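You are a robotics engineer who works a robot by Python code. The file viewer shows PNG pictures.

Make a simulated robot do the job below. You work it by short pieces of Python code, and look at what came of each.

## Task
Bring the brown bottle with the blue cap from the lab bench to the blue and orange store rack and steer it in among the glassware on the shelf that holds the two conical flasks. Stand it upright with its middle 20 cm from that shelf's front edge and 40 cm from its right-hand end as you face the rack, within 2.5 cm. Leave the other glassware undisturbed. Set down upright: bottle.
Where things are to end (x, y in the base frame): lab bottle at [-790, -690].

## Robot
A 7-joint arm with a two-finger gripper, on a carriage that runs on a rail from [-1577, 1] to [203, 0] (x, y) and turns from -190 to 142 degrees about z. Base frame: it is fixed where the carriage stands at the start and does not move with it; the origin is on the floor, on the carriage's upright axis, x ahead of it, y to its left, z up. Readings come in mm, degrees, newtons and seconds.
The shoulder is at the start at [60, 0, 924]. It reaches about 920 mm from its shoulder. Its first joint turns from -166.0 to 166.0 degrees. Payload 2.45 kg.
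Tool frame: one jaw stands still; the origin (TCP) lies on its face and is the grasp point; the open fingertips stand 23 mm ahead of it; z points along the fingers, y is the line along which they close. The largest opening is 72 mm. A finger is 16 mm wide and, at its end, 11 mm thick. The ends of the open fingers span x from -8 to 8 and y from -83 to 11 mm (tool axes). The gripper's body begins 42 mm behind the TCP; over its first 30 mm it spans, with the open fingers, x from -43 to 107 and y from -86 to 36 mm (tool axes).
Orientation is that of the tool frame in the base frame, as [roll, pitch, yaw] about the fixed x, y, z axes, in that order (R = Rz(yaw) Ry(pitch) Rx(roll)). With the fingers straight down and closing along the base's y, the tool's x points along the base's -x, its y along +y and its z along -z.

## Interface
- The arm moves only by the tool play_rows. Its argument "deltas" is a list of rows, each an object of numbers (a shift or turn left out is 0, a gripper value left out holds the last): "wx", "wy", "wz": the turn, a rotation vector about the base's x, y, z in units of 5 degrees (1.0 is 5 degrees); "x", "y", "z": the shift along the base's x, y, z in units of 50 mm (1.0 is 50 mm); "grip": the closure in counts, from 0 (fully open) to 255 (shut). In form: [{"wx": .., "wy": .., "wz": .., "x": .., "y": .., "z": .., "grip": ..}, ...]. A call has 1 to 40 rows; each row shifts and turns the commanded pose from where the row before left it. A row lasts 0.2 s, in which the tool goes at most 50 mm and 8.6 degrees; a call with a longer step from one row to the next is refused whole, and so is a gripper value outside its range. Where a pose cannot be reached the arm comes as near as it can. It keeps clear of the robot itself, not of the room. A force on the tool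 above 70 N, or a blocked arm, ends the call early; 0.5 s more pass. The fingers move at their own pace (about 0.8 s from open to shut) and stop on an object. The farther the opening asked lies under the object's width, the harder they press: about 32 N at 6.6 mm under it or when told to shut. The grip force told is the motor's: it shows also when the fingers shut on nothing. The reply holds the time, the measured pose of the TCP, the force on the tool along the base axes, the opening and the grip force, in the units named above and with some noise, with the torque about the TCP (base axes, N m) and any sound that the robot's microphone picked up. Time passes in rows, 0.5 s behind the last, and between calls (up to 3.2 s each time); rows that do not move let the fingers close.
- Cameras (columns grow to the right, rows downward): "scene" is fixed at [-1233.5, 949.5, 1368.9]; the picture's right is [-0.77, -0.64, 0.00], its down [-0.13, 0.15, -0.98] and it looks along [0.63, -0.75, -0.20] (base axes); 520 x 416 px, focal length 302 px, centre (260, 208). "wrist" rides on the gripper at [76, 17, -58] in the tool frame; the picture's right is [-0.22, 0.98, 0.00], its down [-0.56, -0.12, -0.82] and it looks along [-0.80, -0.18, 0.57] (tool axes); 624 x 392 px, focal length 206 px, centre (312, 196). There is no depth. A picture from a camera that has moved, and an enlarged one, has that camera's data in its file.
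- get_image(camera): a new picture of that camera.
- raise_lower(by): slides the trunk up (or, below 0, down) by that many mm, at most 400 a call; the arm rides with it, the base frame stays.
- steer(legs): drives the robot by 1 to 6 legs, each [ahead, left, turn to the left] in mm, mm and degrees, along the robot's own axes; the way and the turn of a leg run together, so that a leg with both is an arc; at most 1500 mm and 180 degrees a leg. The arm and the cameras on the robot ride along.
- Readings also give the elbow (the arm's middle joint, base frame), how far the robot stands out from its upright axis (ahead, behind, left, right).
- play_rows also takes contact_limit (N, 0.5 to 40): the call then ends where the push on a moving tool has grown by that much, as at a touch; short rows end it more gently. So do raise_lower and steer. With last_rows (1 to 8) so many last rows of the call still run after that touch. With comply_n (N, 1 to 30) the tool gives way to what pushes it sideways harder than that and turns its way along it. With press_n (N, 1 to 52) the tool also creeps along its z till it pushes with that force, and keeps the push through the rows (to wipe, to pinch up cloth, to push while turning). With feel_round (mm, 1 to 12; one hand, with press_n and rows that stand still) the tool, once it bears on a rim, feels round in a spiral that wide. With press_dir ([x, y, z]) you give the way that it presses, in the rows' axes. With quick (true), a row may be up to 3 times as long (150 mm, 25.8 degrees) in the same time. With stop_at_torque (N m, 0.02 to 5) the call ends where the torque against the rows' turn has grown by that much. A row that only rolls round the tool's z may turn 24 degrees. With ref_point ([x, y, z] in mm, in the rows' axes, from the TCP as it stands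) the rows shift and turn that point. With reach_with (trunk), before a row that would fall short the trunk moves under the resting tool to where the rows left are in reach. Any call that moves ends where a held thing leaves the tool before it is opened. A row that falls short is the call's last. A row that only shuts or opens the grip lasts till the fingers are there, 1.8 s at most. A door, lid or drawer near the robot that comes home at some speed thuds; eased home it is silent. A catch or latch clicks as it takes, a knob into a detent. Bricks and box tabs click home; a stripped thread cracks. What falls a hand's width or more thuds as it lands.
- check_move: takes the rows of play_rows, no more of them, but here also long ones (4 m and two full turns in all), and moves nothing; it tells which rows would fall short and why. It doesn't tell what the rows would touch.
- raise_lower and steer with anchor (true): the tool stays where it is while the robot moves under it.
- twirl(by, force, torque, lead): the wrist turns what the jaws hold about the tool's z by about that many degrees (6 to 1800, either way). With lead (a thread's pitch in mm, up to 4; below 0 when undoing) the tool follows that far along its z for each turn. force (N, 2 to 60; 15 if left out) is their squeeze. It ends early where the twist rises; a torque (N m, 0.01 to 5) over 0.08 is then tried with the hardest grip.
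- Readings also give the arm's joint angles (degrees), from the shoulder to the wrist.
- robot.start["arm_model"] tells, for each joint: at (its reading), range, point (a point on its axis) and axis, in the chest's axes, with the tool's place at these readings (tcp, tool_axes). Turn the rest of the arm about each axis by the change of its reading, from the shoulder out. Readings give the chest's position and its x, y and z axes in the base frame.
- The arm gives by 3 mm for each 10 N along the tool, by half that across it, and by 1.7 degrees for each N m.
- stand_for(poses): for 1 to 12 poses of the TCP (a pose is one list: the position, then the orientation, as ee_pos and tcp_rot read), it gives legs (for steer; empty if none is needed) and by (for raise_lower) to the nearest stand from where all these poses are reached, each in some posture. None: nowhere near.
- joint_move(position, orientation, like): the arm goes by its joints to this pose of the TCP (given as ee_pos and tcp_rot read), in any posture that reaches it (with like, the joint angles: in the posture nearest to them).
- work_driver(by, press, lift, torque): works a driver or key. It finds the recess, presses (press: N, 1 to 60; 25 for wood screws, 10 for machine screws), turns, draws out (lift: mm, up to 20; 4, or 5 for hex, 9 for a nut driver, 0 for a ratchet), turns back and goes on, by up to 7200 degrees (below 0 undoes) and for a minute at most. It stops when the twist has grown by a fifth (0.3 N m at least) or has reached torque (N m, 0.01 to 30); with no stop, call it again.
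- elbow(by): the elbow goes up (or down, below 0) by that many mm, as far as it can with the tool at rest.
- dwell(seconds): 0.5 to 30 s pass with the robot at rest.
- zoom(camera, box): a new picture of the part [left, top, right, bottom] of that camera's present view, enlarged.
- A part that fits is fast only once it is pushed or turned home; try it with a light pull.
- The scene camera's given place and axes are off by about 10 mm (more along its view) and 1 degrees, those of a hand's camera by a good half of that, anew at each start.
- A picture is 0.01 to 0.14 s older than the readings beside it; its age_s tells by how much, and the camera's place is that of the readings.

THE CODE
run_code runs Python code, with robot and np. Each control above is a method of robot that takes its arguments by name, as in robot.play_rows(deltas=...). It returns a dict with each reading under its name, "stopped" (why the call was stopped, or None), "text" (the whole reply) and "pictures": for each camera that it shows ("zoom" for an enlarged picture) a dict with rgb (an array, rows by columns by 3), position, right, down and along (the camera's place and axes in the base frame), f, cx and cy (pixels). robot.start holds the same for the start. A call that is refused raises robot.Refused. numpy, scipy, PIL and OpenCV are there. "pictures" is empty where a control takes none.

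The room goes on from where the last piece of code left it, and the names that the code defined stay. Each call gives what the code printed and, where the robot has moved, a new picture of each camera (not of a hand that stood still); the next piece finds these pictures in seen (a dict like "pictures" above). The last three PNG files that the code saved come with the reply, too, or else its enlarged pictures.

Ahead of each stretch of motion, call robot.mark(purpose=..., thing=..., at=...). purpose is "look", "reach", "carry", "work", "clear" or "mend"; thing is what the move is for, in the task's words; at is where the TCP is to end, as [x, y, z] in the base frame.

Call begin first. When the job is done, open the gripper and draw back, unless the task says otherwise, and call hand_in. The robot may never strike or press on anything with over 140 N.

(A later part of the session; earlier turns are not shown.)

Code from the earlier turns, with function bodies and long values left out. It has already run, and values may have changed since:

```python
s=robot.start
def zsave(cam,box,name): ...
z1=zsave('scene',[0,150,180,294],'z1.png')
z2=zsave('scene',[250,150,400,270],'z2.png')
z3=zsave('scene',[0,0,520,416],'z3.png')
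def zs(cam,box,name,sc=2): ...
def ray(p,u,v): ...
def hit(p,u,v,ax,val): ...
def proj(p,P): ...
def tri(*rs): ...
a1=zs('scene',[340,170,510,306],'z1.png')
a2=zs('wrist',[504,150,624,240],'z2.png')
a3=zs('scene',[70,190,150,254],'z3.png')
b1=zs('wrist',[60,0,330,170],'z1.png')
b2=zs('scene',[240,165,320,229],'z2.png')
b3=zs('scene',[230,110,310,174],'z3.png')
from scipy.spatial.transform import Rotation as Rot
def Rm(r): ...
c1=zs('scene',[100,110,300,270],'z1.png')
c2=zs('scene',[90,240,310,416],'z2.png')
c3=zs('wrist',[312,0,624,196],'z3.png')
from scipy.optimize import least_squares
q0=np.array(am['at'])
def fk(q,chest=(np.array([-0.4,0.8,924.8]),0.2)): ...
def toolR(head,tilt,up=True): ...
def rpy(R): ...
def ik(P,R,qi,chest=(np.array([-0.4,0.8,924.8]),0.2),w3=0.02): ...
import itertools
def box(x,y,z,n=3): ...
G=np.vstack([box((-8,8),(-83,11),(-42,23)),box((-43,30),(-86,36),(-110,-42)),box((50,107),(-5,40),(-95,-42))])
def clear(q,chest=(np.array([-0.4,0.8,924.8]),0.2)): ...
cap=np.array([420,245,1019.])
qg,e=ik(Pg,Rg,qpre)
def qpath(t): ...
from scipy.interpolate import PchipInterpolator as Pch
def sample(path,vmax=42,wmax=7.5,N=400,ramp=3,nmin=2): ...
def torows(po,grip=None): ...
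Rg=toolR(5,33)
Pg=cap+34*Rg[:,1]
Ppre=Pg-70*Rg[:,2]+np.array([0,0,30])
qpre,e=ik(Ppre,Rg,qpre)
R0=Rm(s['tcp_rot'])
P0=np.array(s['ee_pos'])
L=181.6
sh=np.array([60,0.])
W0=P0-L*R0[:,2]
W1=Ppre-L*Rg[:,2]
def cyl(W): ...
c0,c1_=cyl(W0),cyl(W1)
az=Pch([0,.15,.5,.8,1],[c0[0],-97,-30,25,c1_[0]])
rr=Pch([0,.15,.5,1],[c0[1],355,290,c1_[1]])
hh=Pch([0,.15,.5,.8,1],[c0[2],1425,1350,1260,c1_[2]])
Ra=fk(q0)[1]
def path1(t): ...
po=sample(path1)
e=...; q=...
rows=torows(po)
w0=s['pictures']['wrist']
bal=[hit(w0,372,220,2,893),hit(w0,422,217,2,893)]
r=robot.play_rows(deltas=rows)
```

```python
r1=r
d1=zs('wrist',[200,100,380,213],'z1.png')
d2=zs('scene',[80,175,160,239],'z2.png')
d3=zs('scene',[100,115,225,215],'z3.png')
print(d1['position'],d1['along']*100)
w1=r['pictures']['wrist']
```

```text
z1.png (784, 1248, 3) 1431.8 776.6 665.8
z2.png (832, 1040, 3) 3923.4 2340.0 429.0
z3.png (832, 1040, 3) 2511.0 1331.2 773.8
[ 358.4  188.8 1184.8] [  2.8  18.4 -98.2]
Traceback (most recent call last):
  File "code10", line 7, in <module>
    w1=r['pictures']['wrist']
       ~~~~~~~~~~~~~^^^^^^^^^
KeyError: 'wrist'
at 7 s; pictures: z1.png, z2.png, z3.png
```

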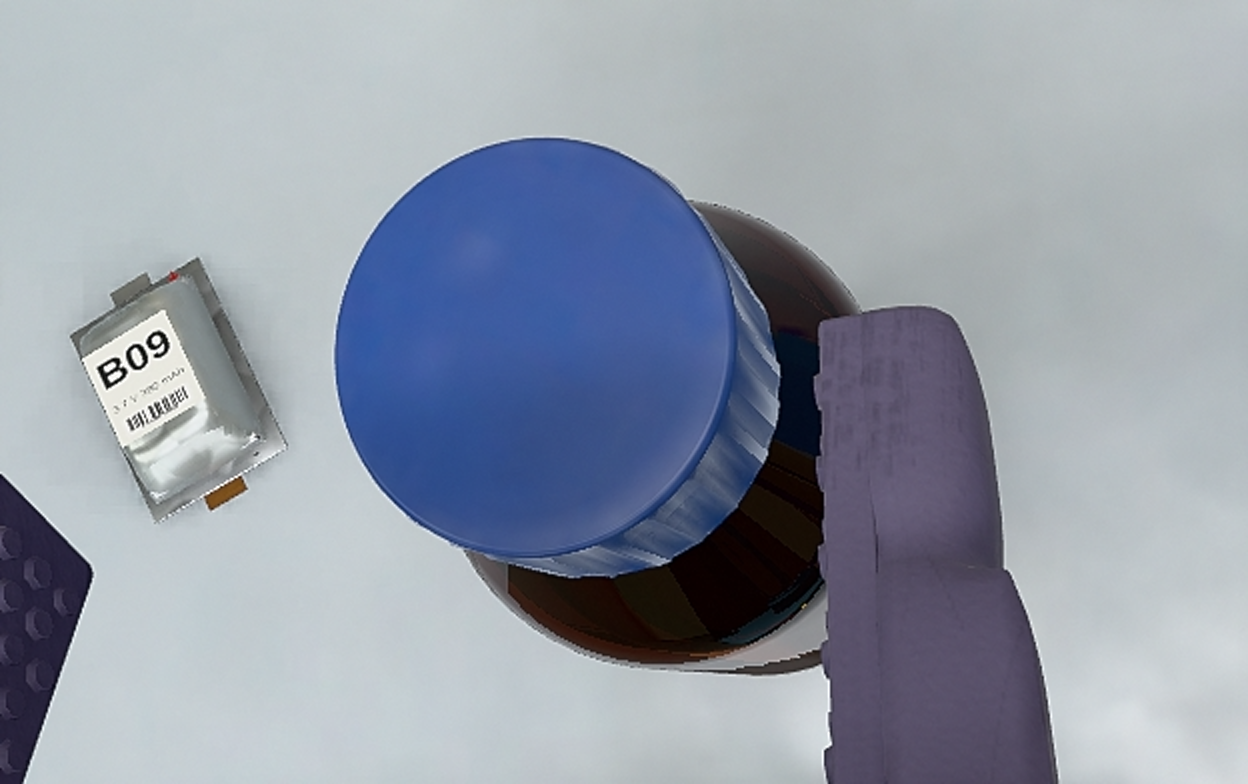

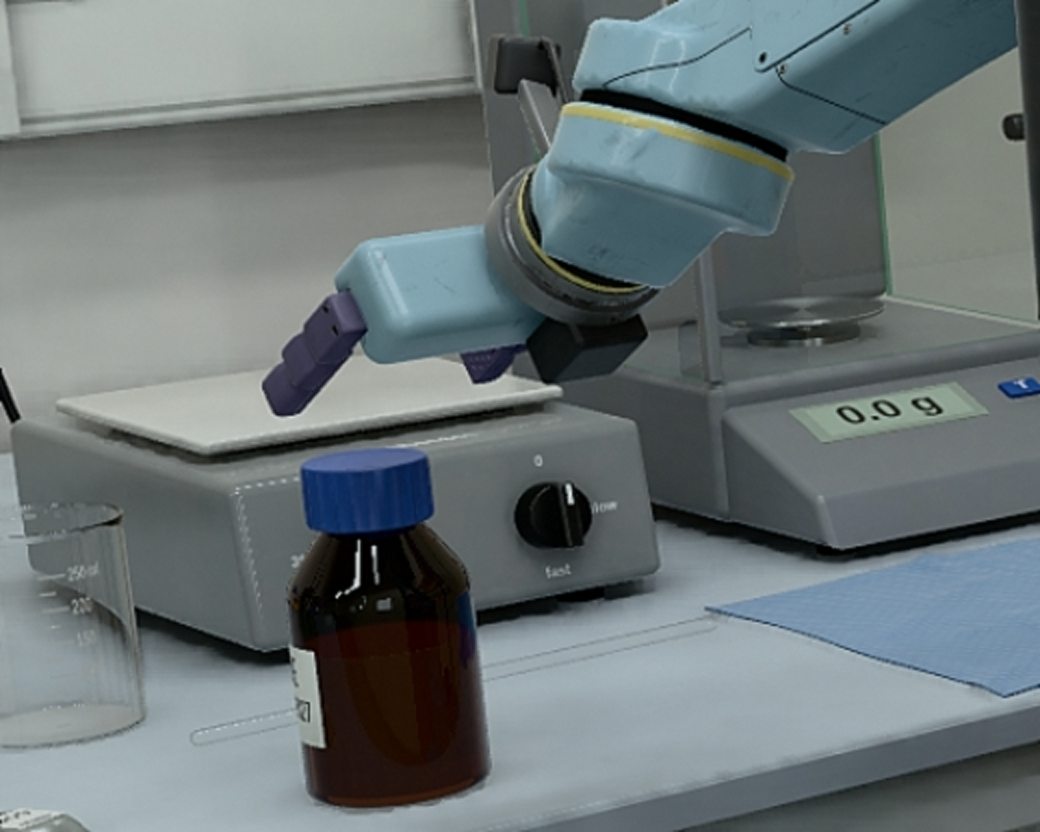

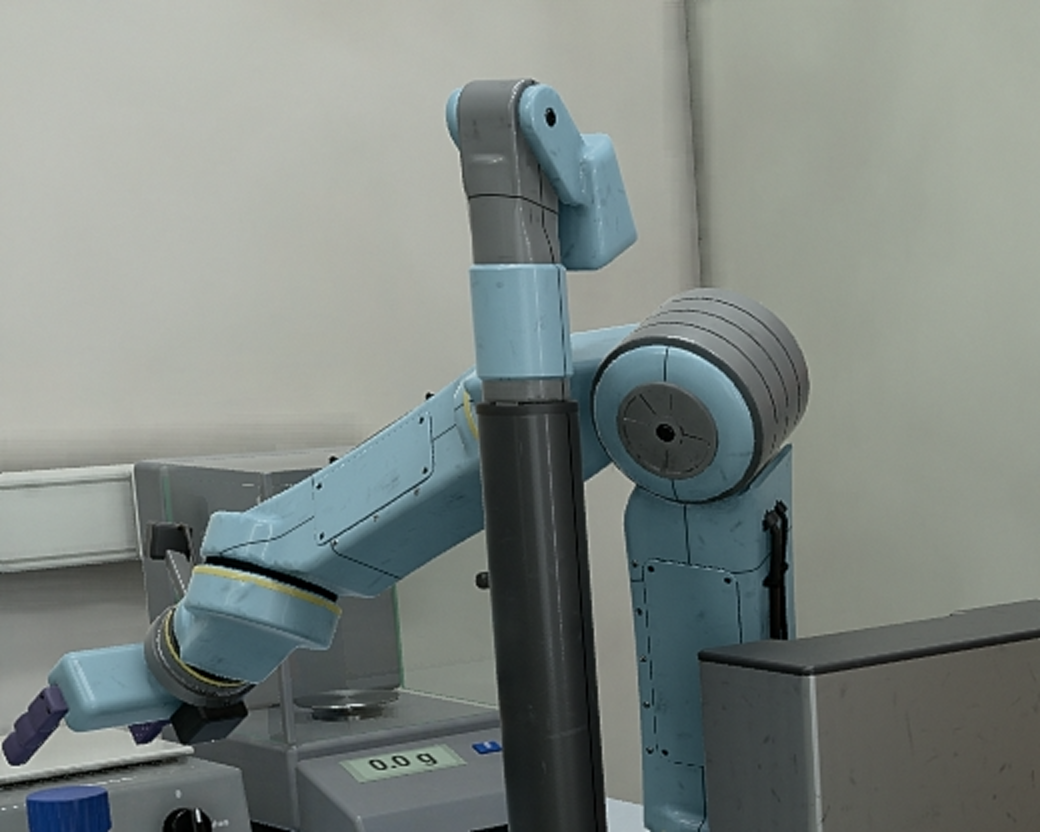

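```python
R1=Rm(r1['tcp_rot']);P1=np.array(r1['ee_pos'])
for t in ([8,0,23],[-8,-72.2,23],[8,-72.2,23],[8,11,23]):
    print(t,proj(d1,P1+R1@t))
for t in ([0,-77.7,23],[-8,5.5,23],[-8,-77.7,23],[8,-77.7,23],[76,17,-58]):
    print(t,proj(d2,P1+R1@t))
print('cap',tri(ray(d1,537,348),ray(d2,365,461)))
print('cap w/w',tri(ray(d1,537,348),ray(a2,880,512)))
e1=zs('wrist',[220,0,520,188],'z1.png')
e2=zs('wrist',[140,130,360,268],'z2.png')
e3=zs('wrist',[424,170,624,296],'z3.png')
```

```text
[8, 0, 23] [763.2 306. ]
[-8, -72.2, 23] [ 29.6 575.6]
[8, -72.2, 23] [-94.1 456.5]
[8, 11, 23] [912.5 279.8]
[0, -77.7, 23] [305.4 390.5]
[-8, 5.5, 23] [509.6 377.4]
[-8, -77.7, 23] [312.9 408.1]
[8, -77.7, 23] [297.9 372.9]
[76, 17, -58] [541.8 103.9]
cap (array([ 401.7,  248.1, 1036. ]), [6.0, 6.0])
cap w/w (array([ 403.5,  238. , 1033.6]), [6.7, 6.7])
z1.png (784, 1248, 3) 859.0 382.8 815.4
z2.png (784, 1248, 3) 1171.4 975.8 375.0
z3.png (784, 1248, 3) 1284.8 -693.4 161.8
at 7 s; pictures: z1.png, z2.png, z3.png
```

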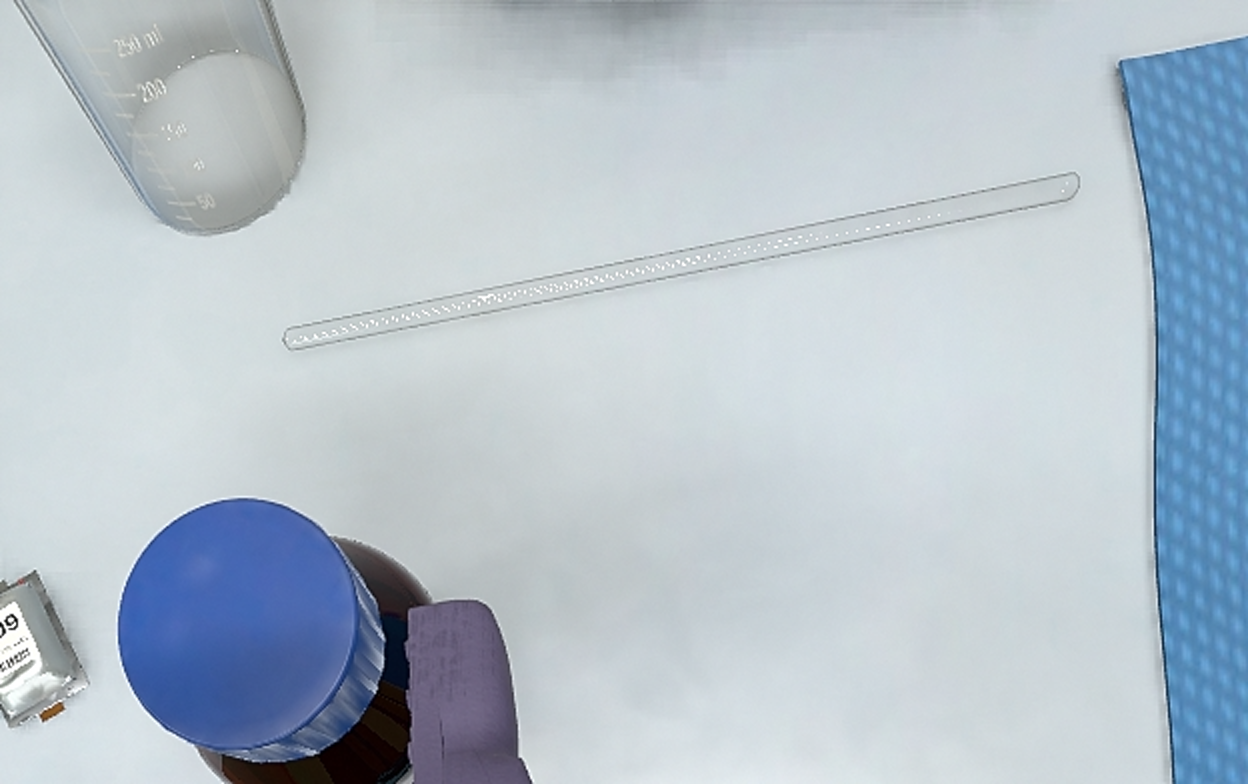

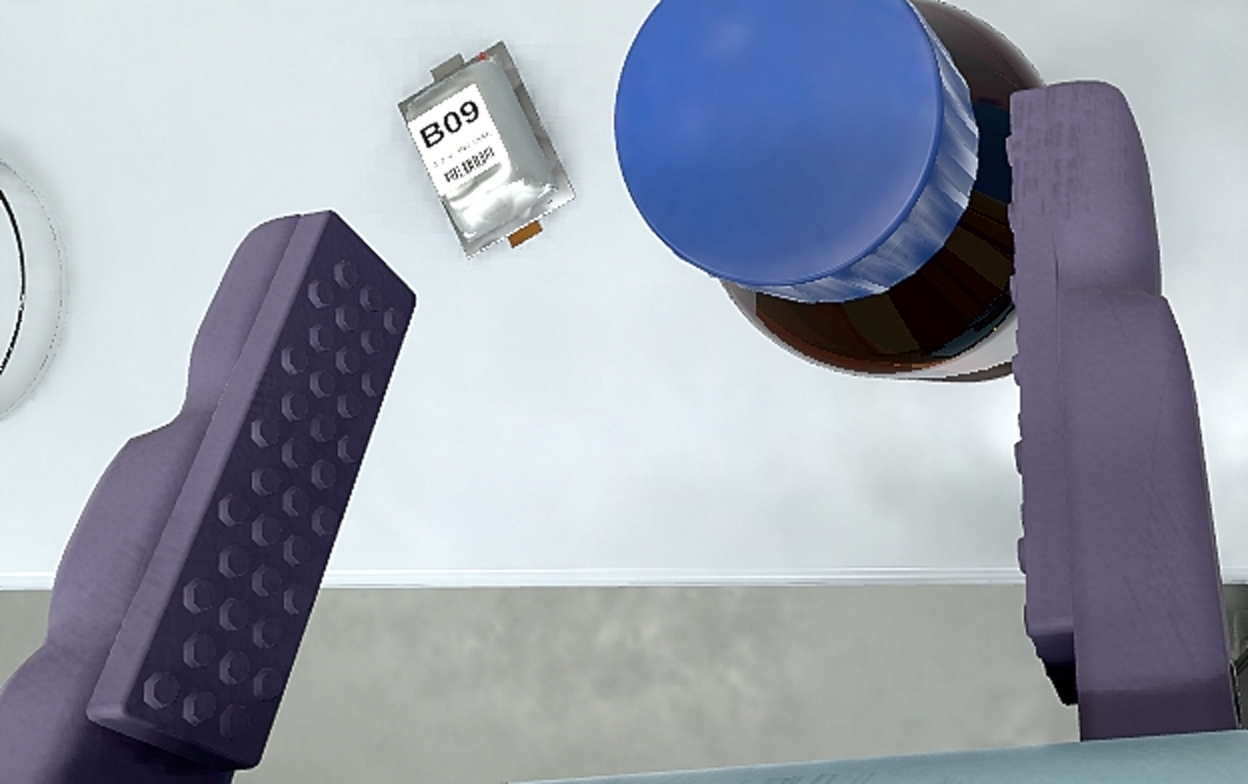

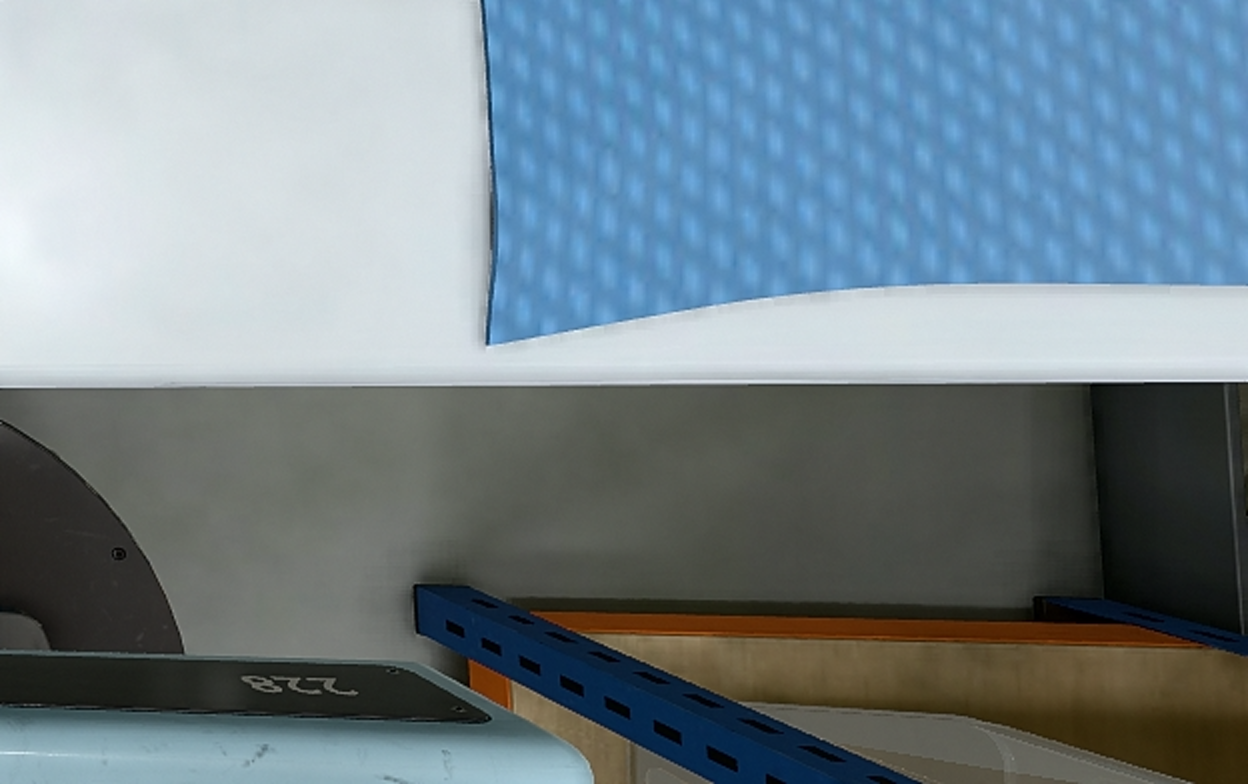

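```python
for p in (a1,a3,b2,b3,c1,c2,d2,d3,z1,z2,z3): p['cam']='s'
for p in (a2,b1,c3,w0,d1,e1,e2,e3): p['cam']='w'
def corr(p,x):
    v=x[:6] if p['cam']=='s' else x[6:12]
    A=np.column_stack([p['right'],p['down'],p['along']])
    B=A@Rot.from_rotvec(np.radians(v[3:])).as_matrix()
    return dict(position=p['position']+A@v[:3],right=B[:,0],down=B[:,1],along=B[:,2],f=p['f'],cx=p['cx'],cy=p['cy'])
known=[(e2,P1+R1@[8,.5,23],(1011,93),8),(e2,P1+R1@[8,-72.7,23],(331,210),8),(e2,P1+R1@[-8,-72.7,23],(417,298),8),
 (b3,P0+R0@[0,5.5,23],(351,782),3),(b3,P0+R0@[0,-77.7,23],(470,771),3),(d2,P1+R1@[-8,-77.7,23],(287,414),3),(d2,P1+R1@[-8,5.5,23],(485,382),3)]
obs={'cap':[(a3,495,266,2),(d1,537,348,4),(a2,880,512,12)],
'beakb':[(a3,188,530,3),(a2,418,463,5),(e1,217,143,4)],
'beakt':[(a3,162,326,3),(a2,553,655,5)],
'rod':[(a3,322,543,3),(a2,473,373,3),(e1,284,339,2)],
'cl1':[(a3,836,413,3),(e1,1119,61,2),(w0,448,208,1.5)],
'cl2':[(d2,1004,695,3),(e3,488,345,3),(c3,659,649,2)],
'ft':[(b1,192,570,4),(b2,566,317,2)],'fb':[(b1,413,316,6),(b2,564,588,3)],'bc':[(b1,182,679,2),(b2,664,494,3)],
'bat':[(a3,150,623,4),(e2,451,139,4)]}
lines={'shelf':[(b2,216,638,2),(b2,1038,778,2),(a1,0,361,2),(a1,778,497,2),(b1,778,0,3),(b1,960,441,3)]}
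def BA():
    names=list(obs)
    x0=np.r_[np.zeros(12),-490,955,np.concatenate([tri(*[ray(p,u,v) for p,u,v,_ in obs[n]])[0] for n in names])]
    def f(x):
        res=list(x[:12]/np.array([10,10,15,1,1,1,5,5,7,.6,.6,.6]))
        for p,P,uv,sg in known: res+=list((proj(corr(p,x),P)-uv)/sg)
        for i,n in enumerate(names):
            for p,u,v,sg in obs[n]: res+=list((proj(corr(p,x),x[14+3*i:17+3*i])-(u,v))/sg)
        for p,u,v,sg in lines['shelf']:
            c=corr(p,x);h=hit(c,u,v,2,x[13])
            A=proj(c,[h[0]-20,x[12],x[13]]);B=proj(c,[h[0]+20,x[12],x[13]]);d=(B-A)/np.linalg.norm(B-A)
            res.append((d[0]*(v-A[1])-d[1]*(u-A[0]))/sg)
        return np.array(res)
    r=least_squares(f,x0);x=r.x
    sd=np.sqrt(np.diag(np.linalg.inv(r.jac.T@r.jac)))
    print('cost',2*r.cost,len(r.fun)-len(x),'cams',np.round(x[:12],2).tolist(),'shelf',x[12:14],sd[12:14])
    for i,n in enumerate(names):print(n,x[14+3*i:17+3*i],sd[14+3*i:17+3*i])
    return x,{n:x[14+3*i:17+3*i] for i,n in enumerate(names)}
X,PT=BA()
cd=corr(d1,X);ca=corr(a3,X);zc=PT['cap'][2]
E=[hit(cd,u,v,2,zc-1) for u,v in((335,360),(737,335),(545,138),(527,557))];print(E,np.linalg.norm(E[0]-E[1]),np.linalg.norm(E[2]-E[3]),np.mean(E,0))
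def zat(c,u,v,xy):
    o,d=ray(c,u,v);t=((np.array(xy)-o[:2])@d[:2])/(d[:2]@d[:2]);return o+t*d
print('cap bottom',zat(ca,500,325,PT['cap'][:2]),'bottle bottom',zat(ca,530,588,PT['cap'][:2]))
```

```text
cost 30.617833661576984 38 cams [11.14, -3.96, -4.79, -0.32, 0.05, 0.51, -4.0, -0.67, -7.35, -0.52, 0.32, -0.11] shelf [-493.8  945.7] [1.5 1.5]
cap [ 398.7  245.1 1039.9] [0.7 0.7 1.1]
beakb [609.8 299.  901.6] [2.1 1.2 1.5]
beakt [610.5 299.1 994.8] [2.6 1.4 1.5]
rod [532.7 274.2 904.4] [1.4 0.9 1.4]
cl1 [584.6  11.9 901.2] [1.8 1.7 2.1]
cl2 [320.8   9.6 902.4] [0.7 0.8 1.2]
ft [-104.  -673.4 1091.1] [2.2 3.7 2. ]
fb [-109.  -666.6  952.3] [2.7 4.  2.7]
bc [  15.2 -940.4  945. ] [4.6 7.8 3.8]
bat [431.  380.7 913.9] [1.5 1.2 1.6]
[array([ 399.1,  270.3, 1038.9]), array([ 398.5,  222.7, 1038.9]), array([ 422.4,  244.1, 1038.9]), array([ 375.1,  247.6, 1038.9])] 47.68466621405183 47.46379957652724 [ 398.8  246.2 1038.9]
cap bottom [ 398.9  245.8 1015.1] bottle bottom [398.9 245.7 901.6]
at 7 s; pictures: none, as the robot has not moved
```

```python
cap=np.array([398.8,246.,1028.])
def line(Pa,Ra,Pb,Rb):
    w=Rot.from_matrix(Rb@Ra.T).as_rotvec()
    return lambda t:(Pa+(Pb-Pa)*t,Rot.from_rotvec(w*t).as_matrix()@Ra)
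Pg=cap+26.5*Rg[:,1]
rows=torows(sample(line(P1,Rg,Pg,Rg),vmax=18,ramp=2))
ck=robot.check_move(deltas=rows);print(len(rows),ck['text'])
if 'every row' in ck['text']:
    robot.mark(purpose='reach',thing='brown bottle with the blue cap',at=[float(a) for a in Pg])
    r=robot.play_rows(deltas=rows);print(r['text']);print(Pg)
    f1=zs('wrist',[140,90,380,241],'z1.png');f1['cam']='w'
    f2=zs('scene',[80,180,160,244],'z2.png');f2['cam']='s'
```

```text
6 every row is in reach
clock: 9.9
ee_pos: [403.0, 219.9, 1028.3]
tcp_rot: [-179.5, -56.9, 4.6]
contact_force: [1.0, -0.8, 0.1]
torque: [-0.01, 0.04, 0.01]
finger_gap: 72.2
grasp_force: 0.1
joint angles: [12.2, -3.2, 57.5, 137.2, -105.7, 36.0, -64.5]
elbow: [65.7, 32.3, 1332.1]
joints allow a turn about the tool's z of: [230.0, -120.0]
trunk travel left (down, up): [-407.0, 183.0]
robot x, y, heading: [-1.4, 0.1, 0.2]
stands out: [427.0, 1787.0, 306.0, 219.0]
chest position: [-0.5, 0.8, 925.2]
chest axes: [[1.0, 0.0, 0.0001], [0.0, 1.0, 0.0], [-0.0001, 0.0, 1.0]]
[ 401.1  219.6 1028. ]
z1.png (784, 1248, 3) 1072.2 894.0 550.4
z2.png (832, 1040, 3) 3923.4 2340.0 364.0
at 10 s; pictures: scene, wrist, z1.png, z2.png
```

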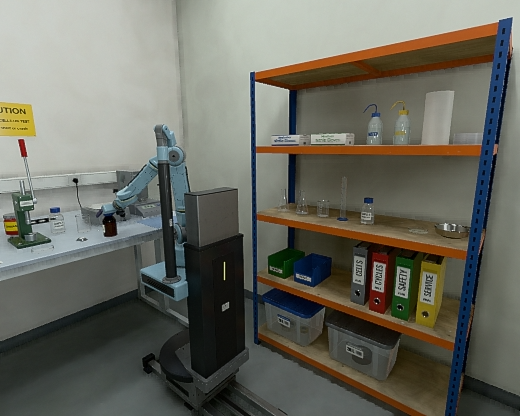

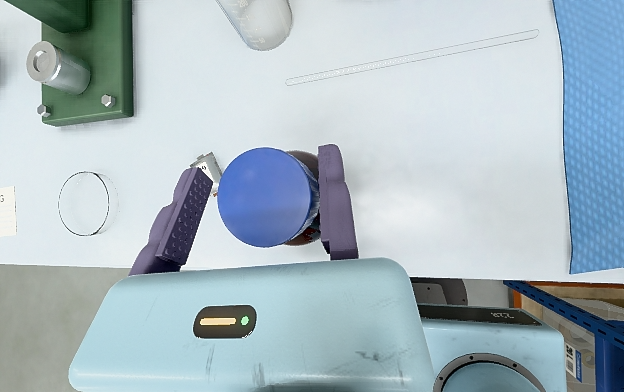

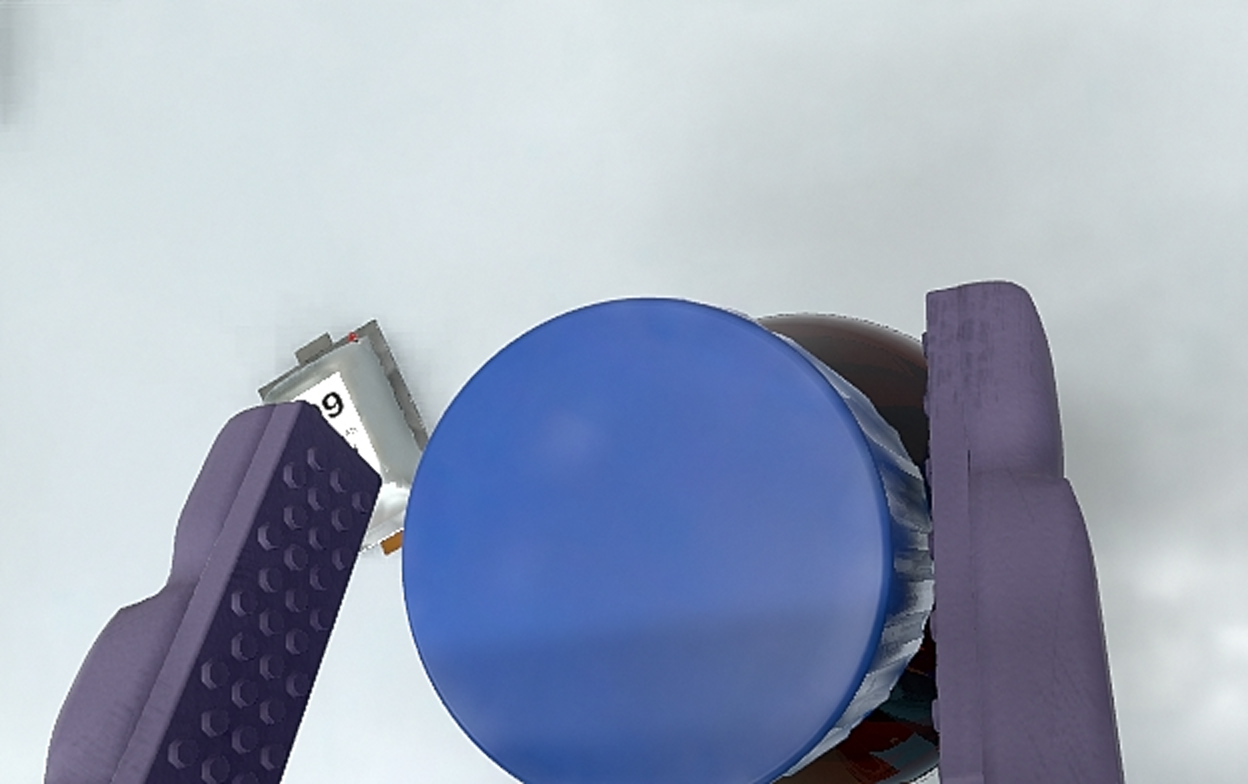

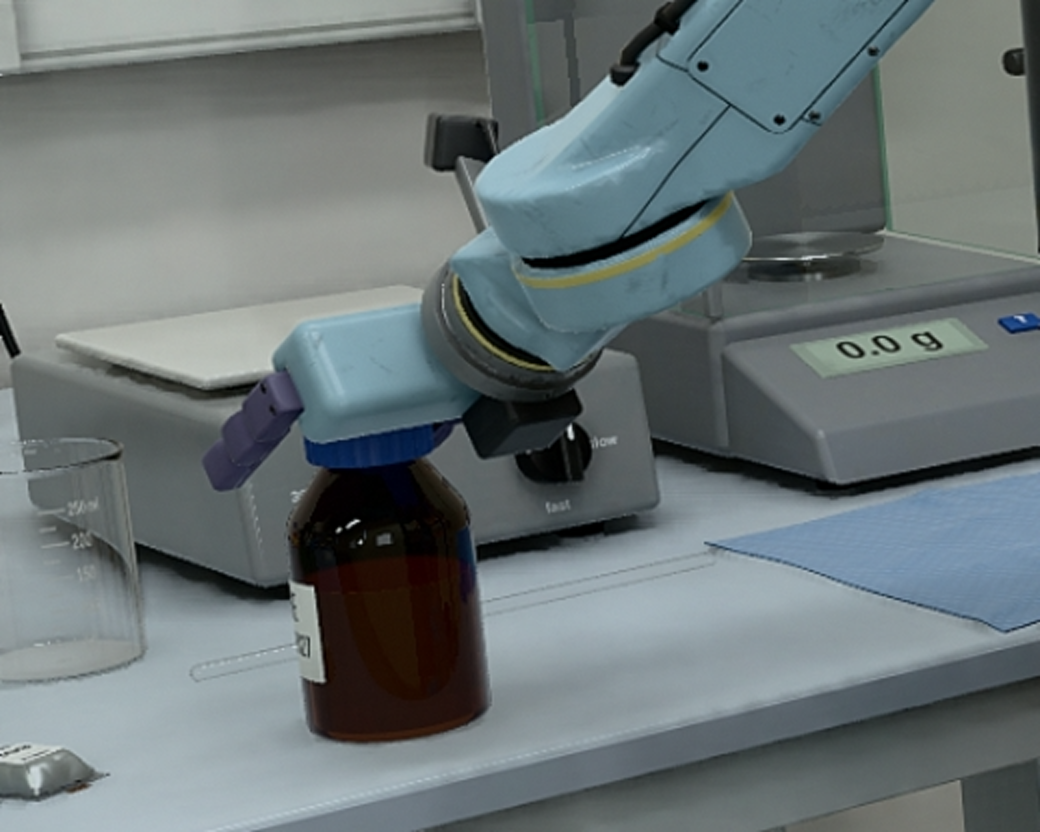

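```python
def circ(E):
    E=np.array(E);A=np.c_[2*E[:,:2],np.ones(len(E))];b=(E[:,:2]**2).sum(1)
    c=np.linalg.lstsq(A,b,rcond=None)[0];return np.r_[c[:2],E[:,2].mean()],2*np.sqrt(c[2]+c[0]**2+c[1]**2)
cf=corr(f1,X)
C,D=circ([hit(cf,u,v,2,1039) for u,v in((403,565),(650,297),(891,560),(515,783),(778,780))])
R2=Rm(r['tcp_rot']);P2=np.array(r['ee_pos'])
loc=R2.T@(C-[0,0,11]-P2);print(C,D,loc)
gap=-loc[1]-24
assert -1<gap<5 and abs(loc[0])<5
dv=-Rg[:,1]*max(gap,0)
robot.mark(purpose='reach',thing='brown bottle with the blue cap',at=[float(a) for a in Pg+dv])
r=robot.play_rows(deltas=[dict(x=float(dv[0]/50),y=float(dv[1]/50),grip=45),dict(grip=75),dict(grip=100),dict(grip=255),dict(grip=255)]);print(r['text'])
Pc=Pg+dv
```

```text
[ 399.2  245.7 1039. ] 49.03756771739411 [ -1.2 -26.1  -1.1]
clock: 11.5
ee_pos: [401.0, 222.8, 1027.9]
tcp_rot: [-179.5, -56.9, 4.6]
contact_force: [0.0, 0.2, -0.1]
mean force: [-0.31, 1.26, 0.19]
torque: [0.0, 0.01, -0.01]
finger_gap: 45.7
grasp_force: 30.3
joint angles: [12.0, -2.8, 57.9, 136.9, -105.4, 36.8, -64.9]
elbow: [65.6, 32.0, 1334.6]
joints allow a turn about the tool's z of: [230.0, -120.0]
trunk travel left (down, up): [-407.0, 183.0]
robot x, y, heading: [-1.4, 0.1, 0.2]
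stands out: [426.0, 1787.0, 298.0, 219.0]
chest position: [-0.4, 0.9, 925.2]
chest axes: [[1.0, 0.0, 0.0], [0.0, 1.0, -0.0001], [0.0, 0.0001, 1.0]]
at 12 s; pictures: scene, wrist
```

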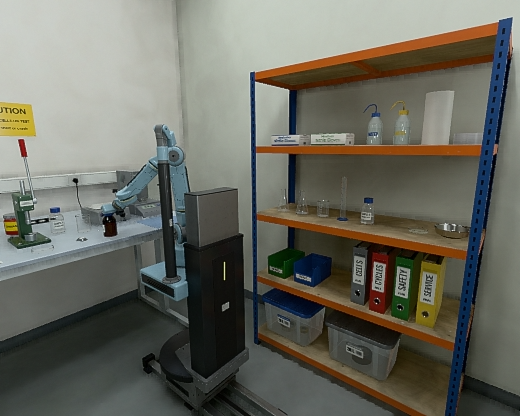

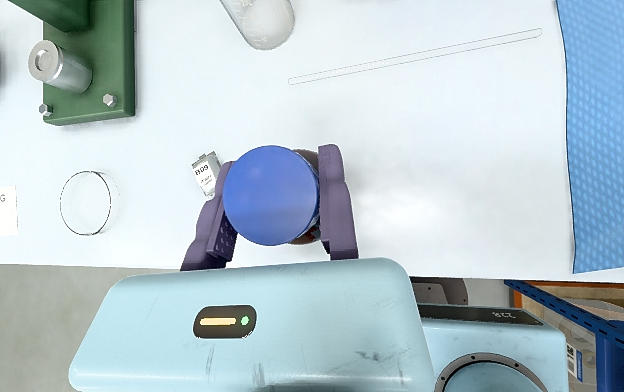

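```python
ca1=corr(a1,X);cz2=corr(z2,X);zsft=X[13]
for n,c,u,v in (('sampleB',ca1,167,322),('petri',ca1,479,376),('bowl',ca1,685,398),('back right',ca1,888,362),('cyl',cz2,321,243),('beaker',cz2,253,228)):
    print(n,hit(c,u,v,2,zsft))
Pl=Pc+[0,0,90]
rows=torows(sample(line(Pc,Rg,Pl,Rg),vmax=24,ramp=3))
ck=robot.check_move(deltas=rows);print(len(rows),ck['text'])
if 'every row' in ck['text']:
    robot.mark(purpose='carry',thing='brown bottle with the blue cap',at=[float(a) for a in Pl])
    r=robot.play_rows(deltas=rows);print(r['text'])
    g1=zs('scene',[70,170,160,242],'z1.png');g1['cam']='s'
```

```text
sampleB [-658.3 -703.5  945.7]
petri [-923.4 -684.   945.7]
bowl [-1064.   -714.7   945.7]
back right [-1179.4  -936.7   945.7]
cyl [-523.9 -675.1  945.7]
beaker [-380.9 -705.2  945.7]
6 every row is in reach
clock: 13.2
ee_pos: [400.8, 222.5, 1118.6]
tcp_rot: [-179.8, -56.9, 5.1]
contact_force: [0.6, -0.3, -4.2]
torque: [-0.12, 0.02, 0.02]
finger_gap: 45.7
grasp_force: 29.9
joint angles: [4.0, -12.9, 43.2, 126.1, -65.6, 30.0, -105.1]
elbow: [-0.5, 31.3, 1325.7]
joints allow a turn about the tool's z of: [140.0, -70.0]
trunk travel left (down, up): [-407.0, 183.0]
robot x, y, heading: [-1.4, 0.1, 0.2]
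stands out: [425.0, 1787.0, 298.0, 218.0]
chest position: [-0.2, 0.9, 925.2]
chest axes: [[1.0, 0.0, -0.0002], [0.0, 1.0, -0.0001], [0.0002, 0.0001, 1.0]]
z1.png (832, 1040, 3) 3487.4 2195.6 439.2
at 13 s; pictures: scene, wrist, z1.png
```

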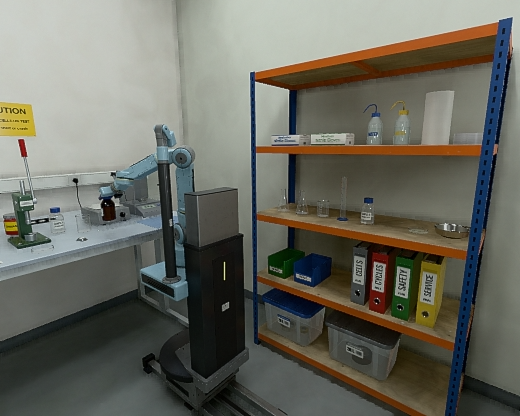

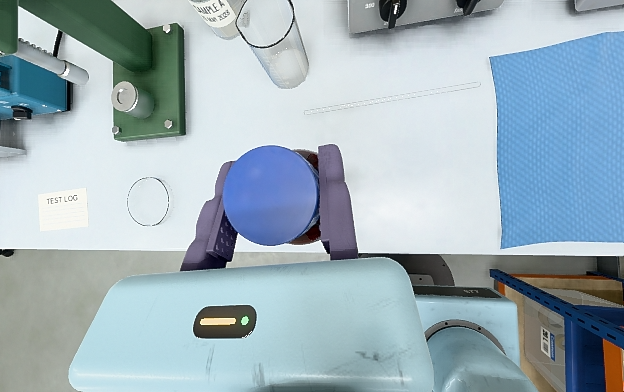

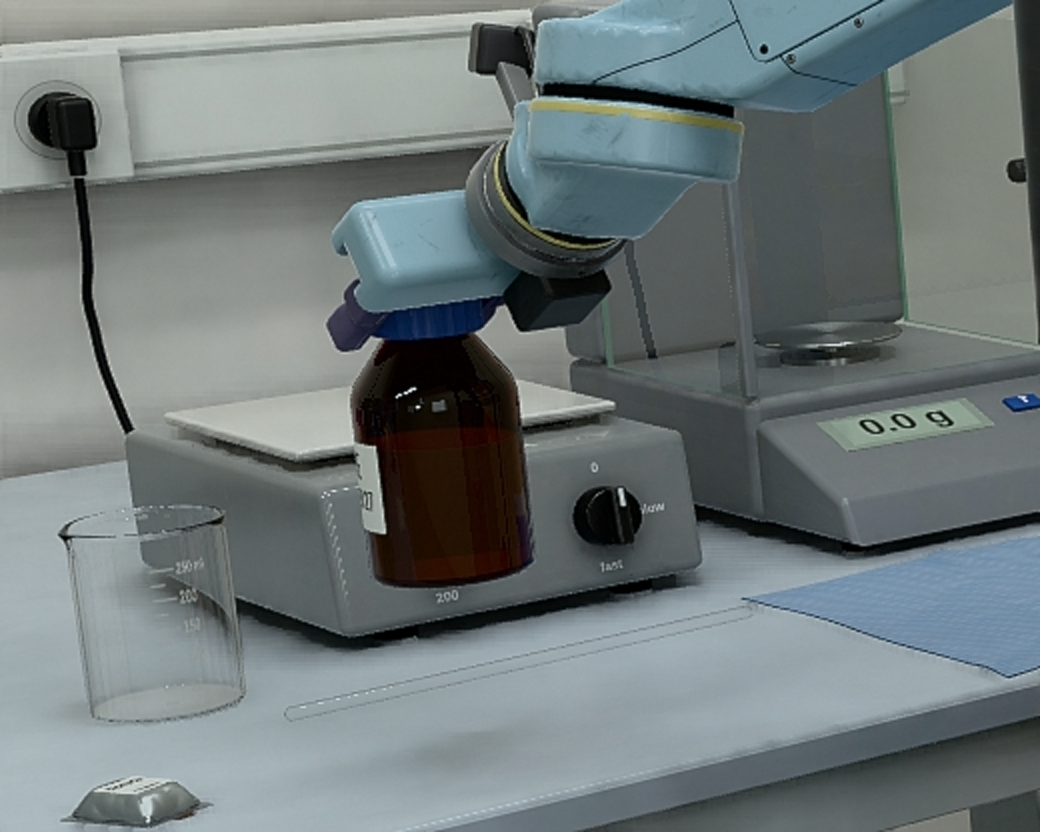

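```python
Rz=Rot.from_euler('z',-105,degrees=True).as_matrix()
aim=Rz@Pl+[-870,0,0]
robot.mark(purpose='carry',thing='brown bottle with the blue cap',at=[float(a) for a in aim])
r=robot.steer(legs=[[-870,0,0],[0,0,-105]]);print(r['text']);print(aim)
```

```text
clock: 47.3
ee_pos: [-764.6, -446.4, 1116.9]
tcp_rot: [-179.9, -57.0, -100.4]
contact_force: [-0.6, 0.0, -3.9]
torque: [-0.02, 0.08, 0.01]
finger_gap: 45.7
grasp_force: 30.5
joint angles: [4.0, -12.9, 43.2, 126.0, -65.7, 30.1, -105.2]
elbow: [-841.1, -5.0, 1324.2]
trunk travel left (down, up): [-407.0, 183.0]
robot x, y, heading: [-870.9, 2.4, -105.3]
stands out: [426.0, 459.0, 1270.0, 916.0]
chest position: [-870.5, -0.3, 924.8]
chest axes: [[-0.2661, -0.9639, -0.0002], [0.9639, -0.2661, -0.0001], [0.0, -0.0002, 1.0]]
[-759.6 -444.6 1118. ]
at 47 s; pictures: scene, wrist
```

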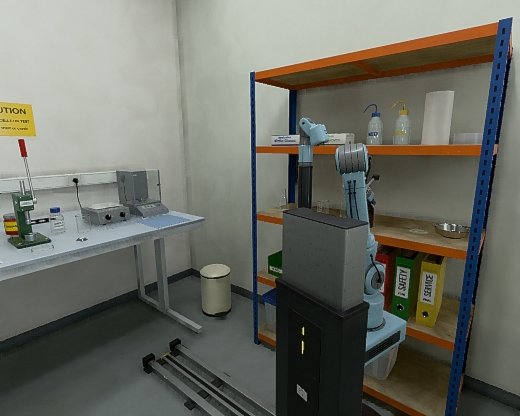

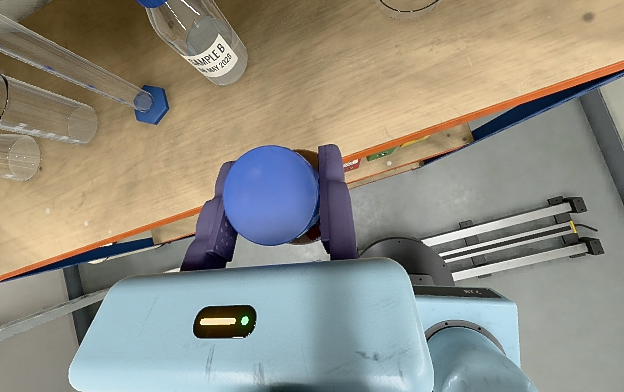

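```python
r3=r;R3=Rm(r['tcp_rot']);P3=np.array(r['ee_pos'])
w3=dict(seen['wrist']);w3['cam']='w'
h1=zs('wrist',[0,0,300,188],'z1.png');h1['cam']='w'
h2=zs('wrist',[344,0,624,176],'z2.png');h2['cam']='w'
h3=zs('scene',[340,130,510,266],'z3.png');h3['cam']='s'
```

```text
z1.png (784, 1248, 3) 859.0 1298.0 815.4
z2.png (784, 1248, 3) 919.8 -141.8 873.0
z3.png (832, 1040, 3) 1846.2 -489.4 477.2
at 47 s; pictures: z1.png, z2.png, z3.png
```

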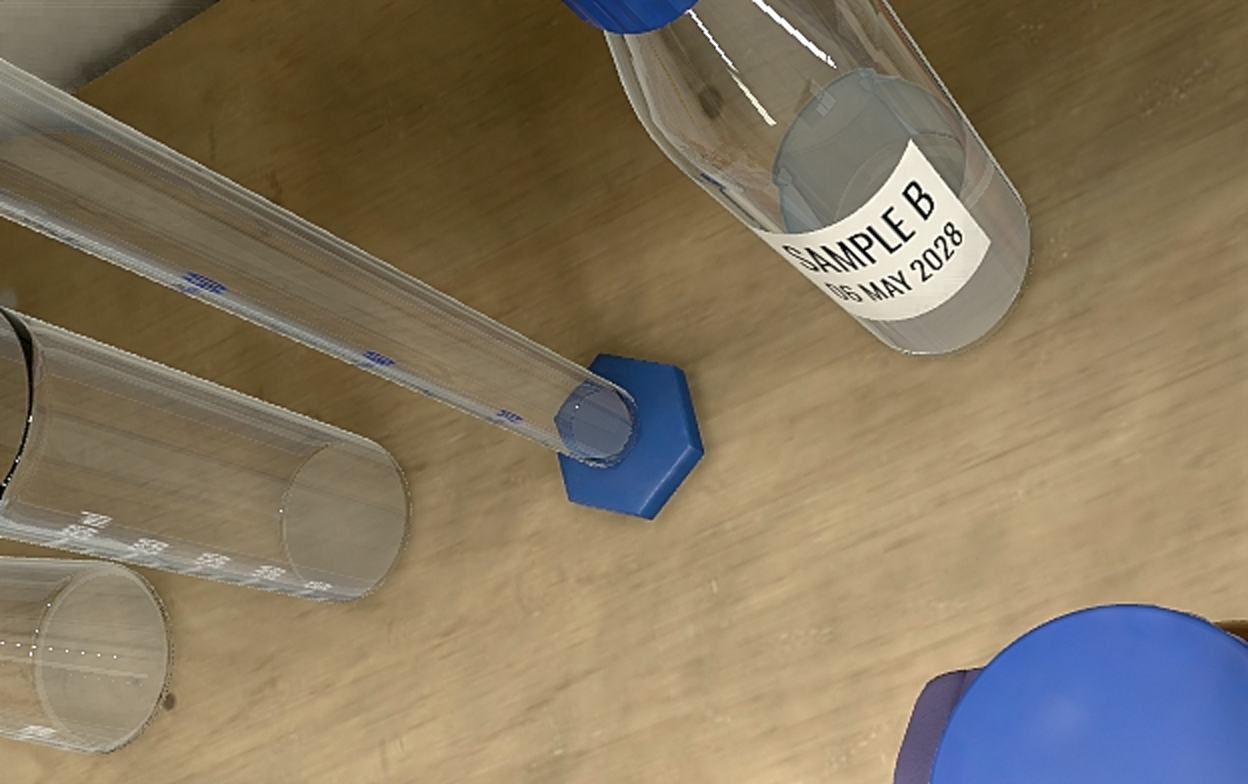

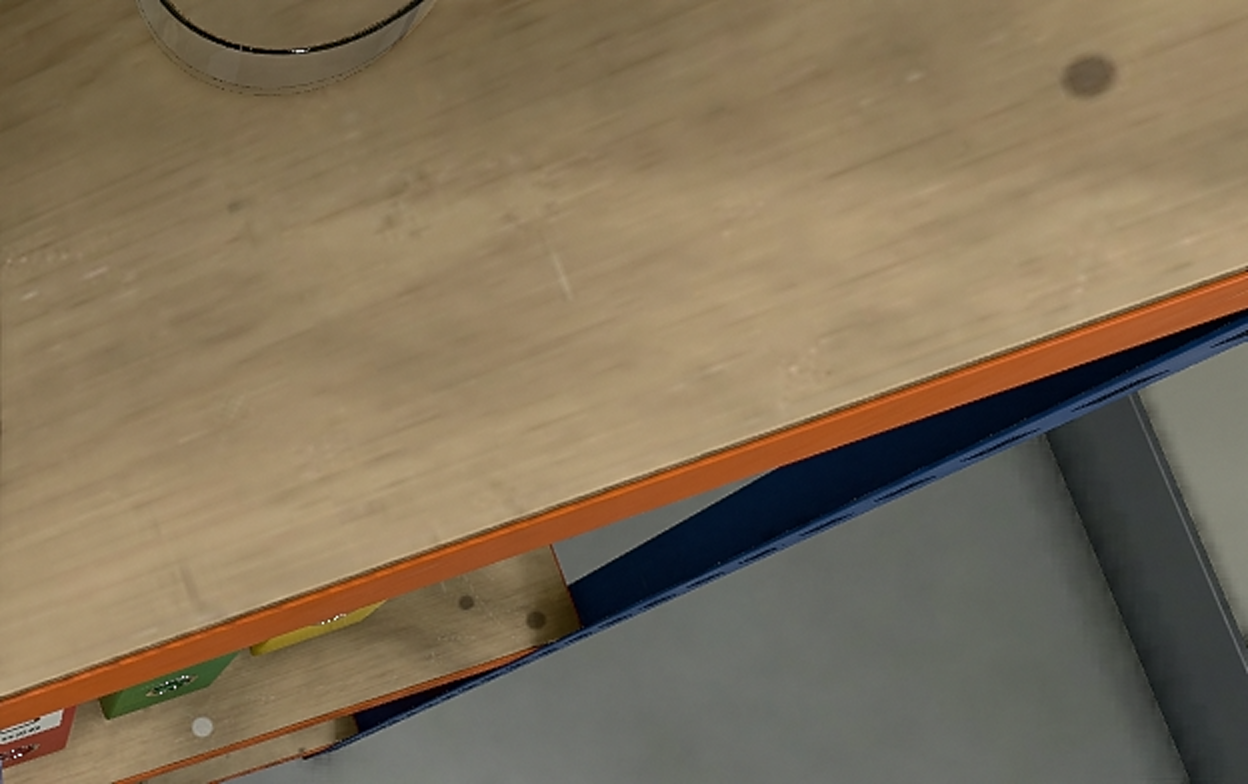

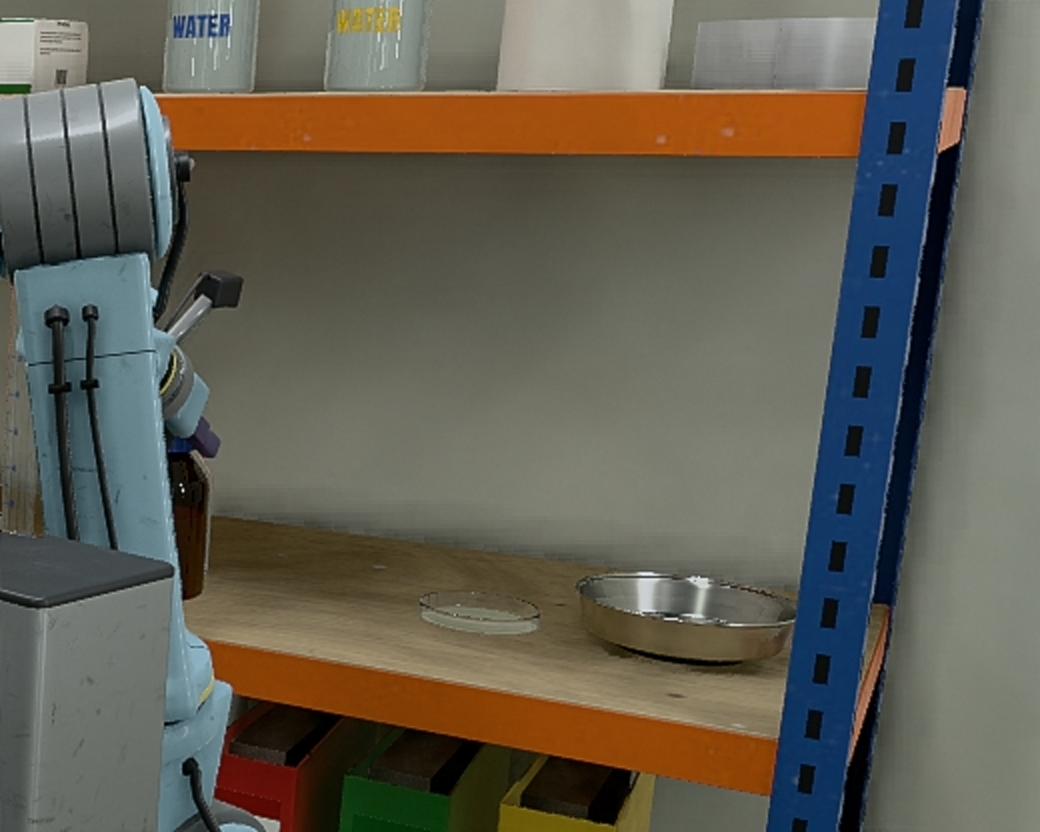

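```python
obs['knot']=[(h2,1089,76,3),(a1,676,451,1.5)]
obs['lab1']=[(h1,912,141,3),(a1,191,262,1.5)]
obs['lab2']=[(h1,990,241,3),(a1,189,306,1.5)]
obs['knot2']=[(h1,169,702,3),(b1,604,362,3)]
lines['shelf']+=[(h2,0,697,3),(h2,1247,270,3)]
obs['cap'].append((f1,647,553,8))
X,PT=BA()
ch=corr(h3,X);cw=corr(h2,X)
print('edge',hit(cw,0,697,2,X[13]),hit(cw,1247,270,2,X[13]),hit(corr(w3,X),0,276,2,X[13]))
print('right end',hit(ch,888,606,2,X[13]),hit(ch,862,680,2,X[13]),'post',hit(ch,851,745,1,-488))
print('upper beam',hit(ch,300,151,1,-490),hit(ch,300,93,1,-490))
k1=zs('wrist',[150,120,390,271],'z1.png');k1['cam']='w'
```

```text
cost 164.43295162373533 46 cams [23.97, 0.87, 0.34, -0.12, -0.39, 0.38, -4.35, -3.77, -6.92, -1.62, 0.53, -1.1] shelf [-496.1  947.3] [0.7 1.2]
cap [ 398.8  245.5 1038.5] [0.6 0.6 1. ]
beakb [603.4 301.9 901.6] [1.7 1.  1.5]
beakt [603.9 302.9 995.3] [2.3 1.2 1.4]
rod [528.  276.1 904.1] [1.1 0.8 1.3]
cl1 [583.8  17.4 901.4] [1.7 1.4 2. ]
cl2 [322.7   8.2 903. ] [0.7 0.7 1.2]
ft [ -96.3 -679.5 1092. ] [1.8 3.2 1.9]
fb [ -99.6 -674.4  952.4] [2.3 3.6 2.6]
bc [  34.6 -960.7  943.9] [3.2 6.5 3.7]
bat [425.8 381.3 912.7] [1.2 1.1 1.6]
knot [-1076.   -554.3   949.9] [1.3 1.1 1.2]
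lab1 [-692.7 -647.  1019.3] [1.2 2.6 2.2]
lab2 [-692.7 -646.9  980.1] [1.1 2.4 2.2]
knot2 [ -11.  -728.3  801.2] [2.5 2.2 3.2]
edge [-785.1 -491.   947.3] [-1094.6  -497.6   947.3] [-123.8 -473.8  947.3]
right end [-1171.1  -946.5   947.3] [-1173.3  -689.5   947.3] post [-1182.2  -488.    955.5]
upper beam [-810.4 -490.  1329.3] [-807.3 -490.  1371. ]
z1.png (784, 1248, 3) 1072.2 842.0 394.6
at 47 s; pictures: z1.png
```

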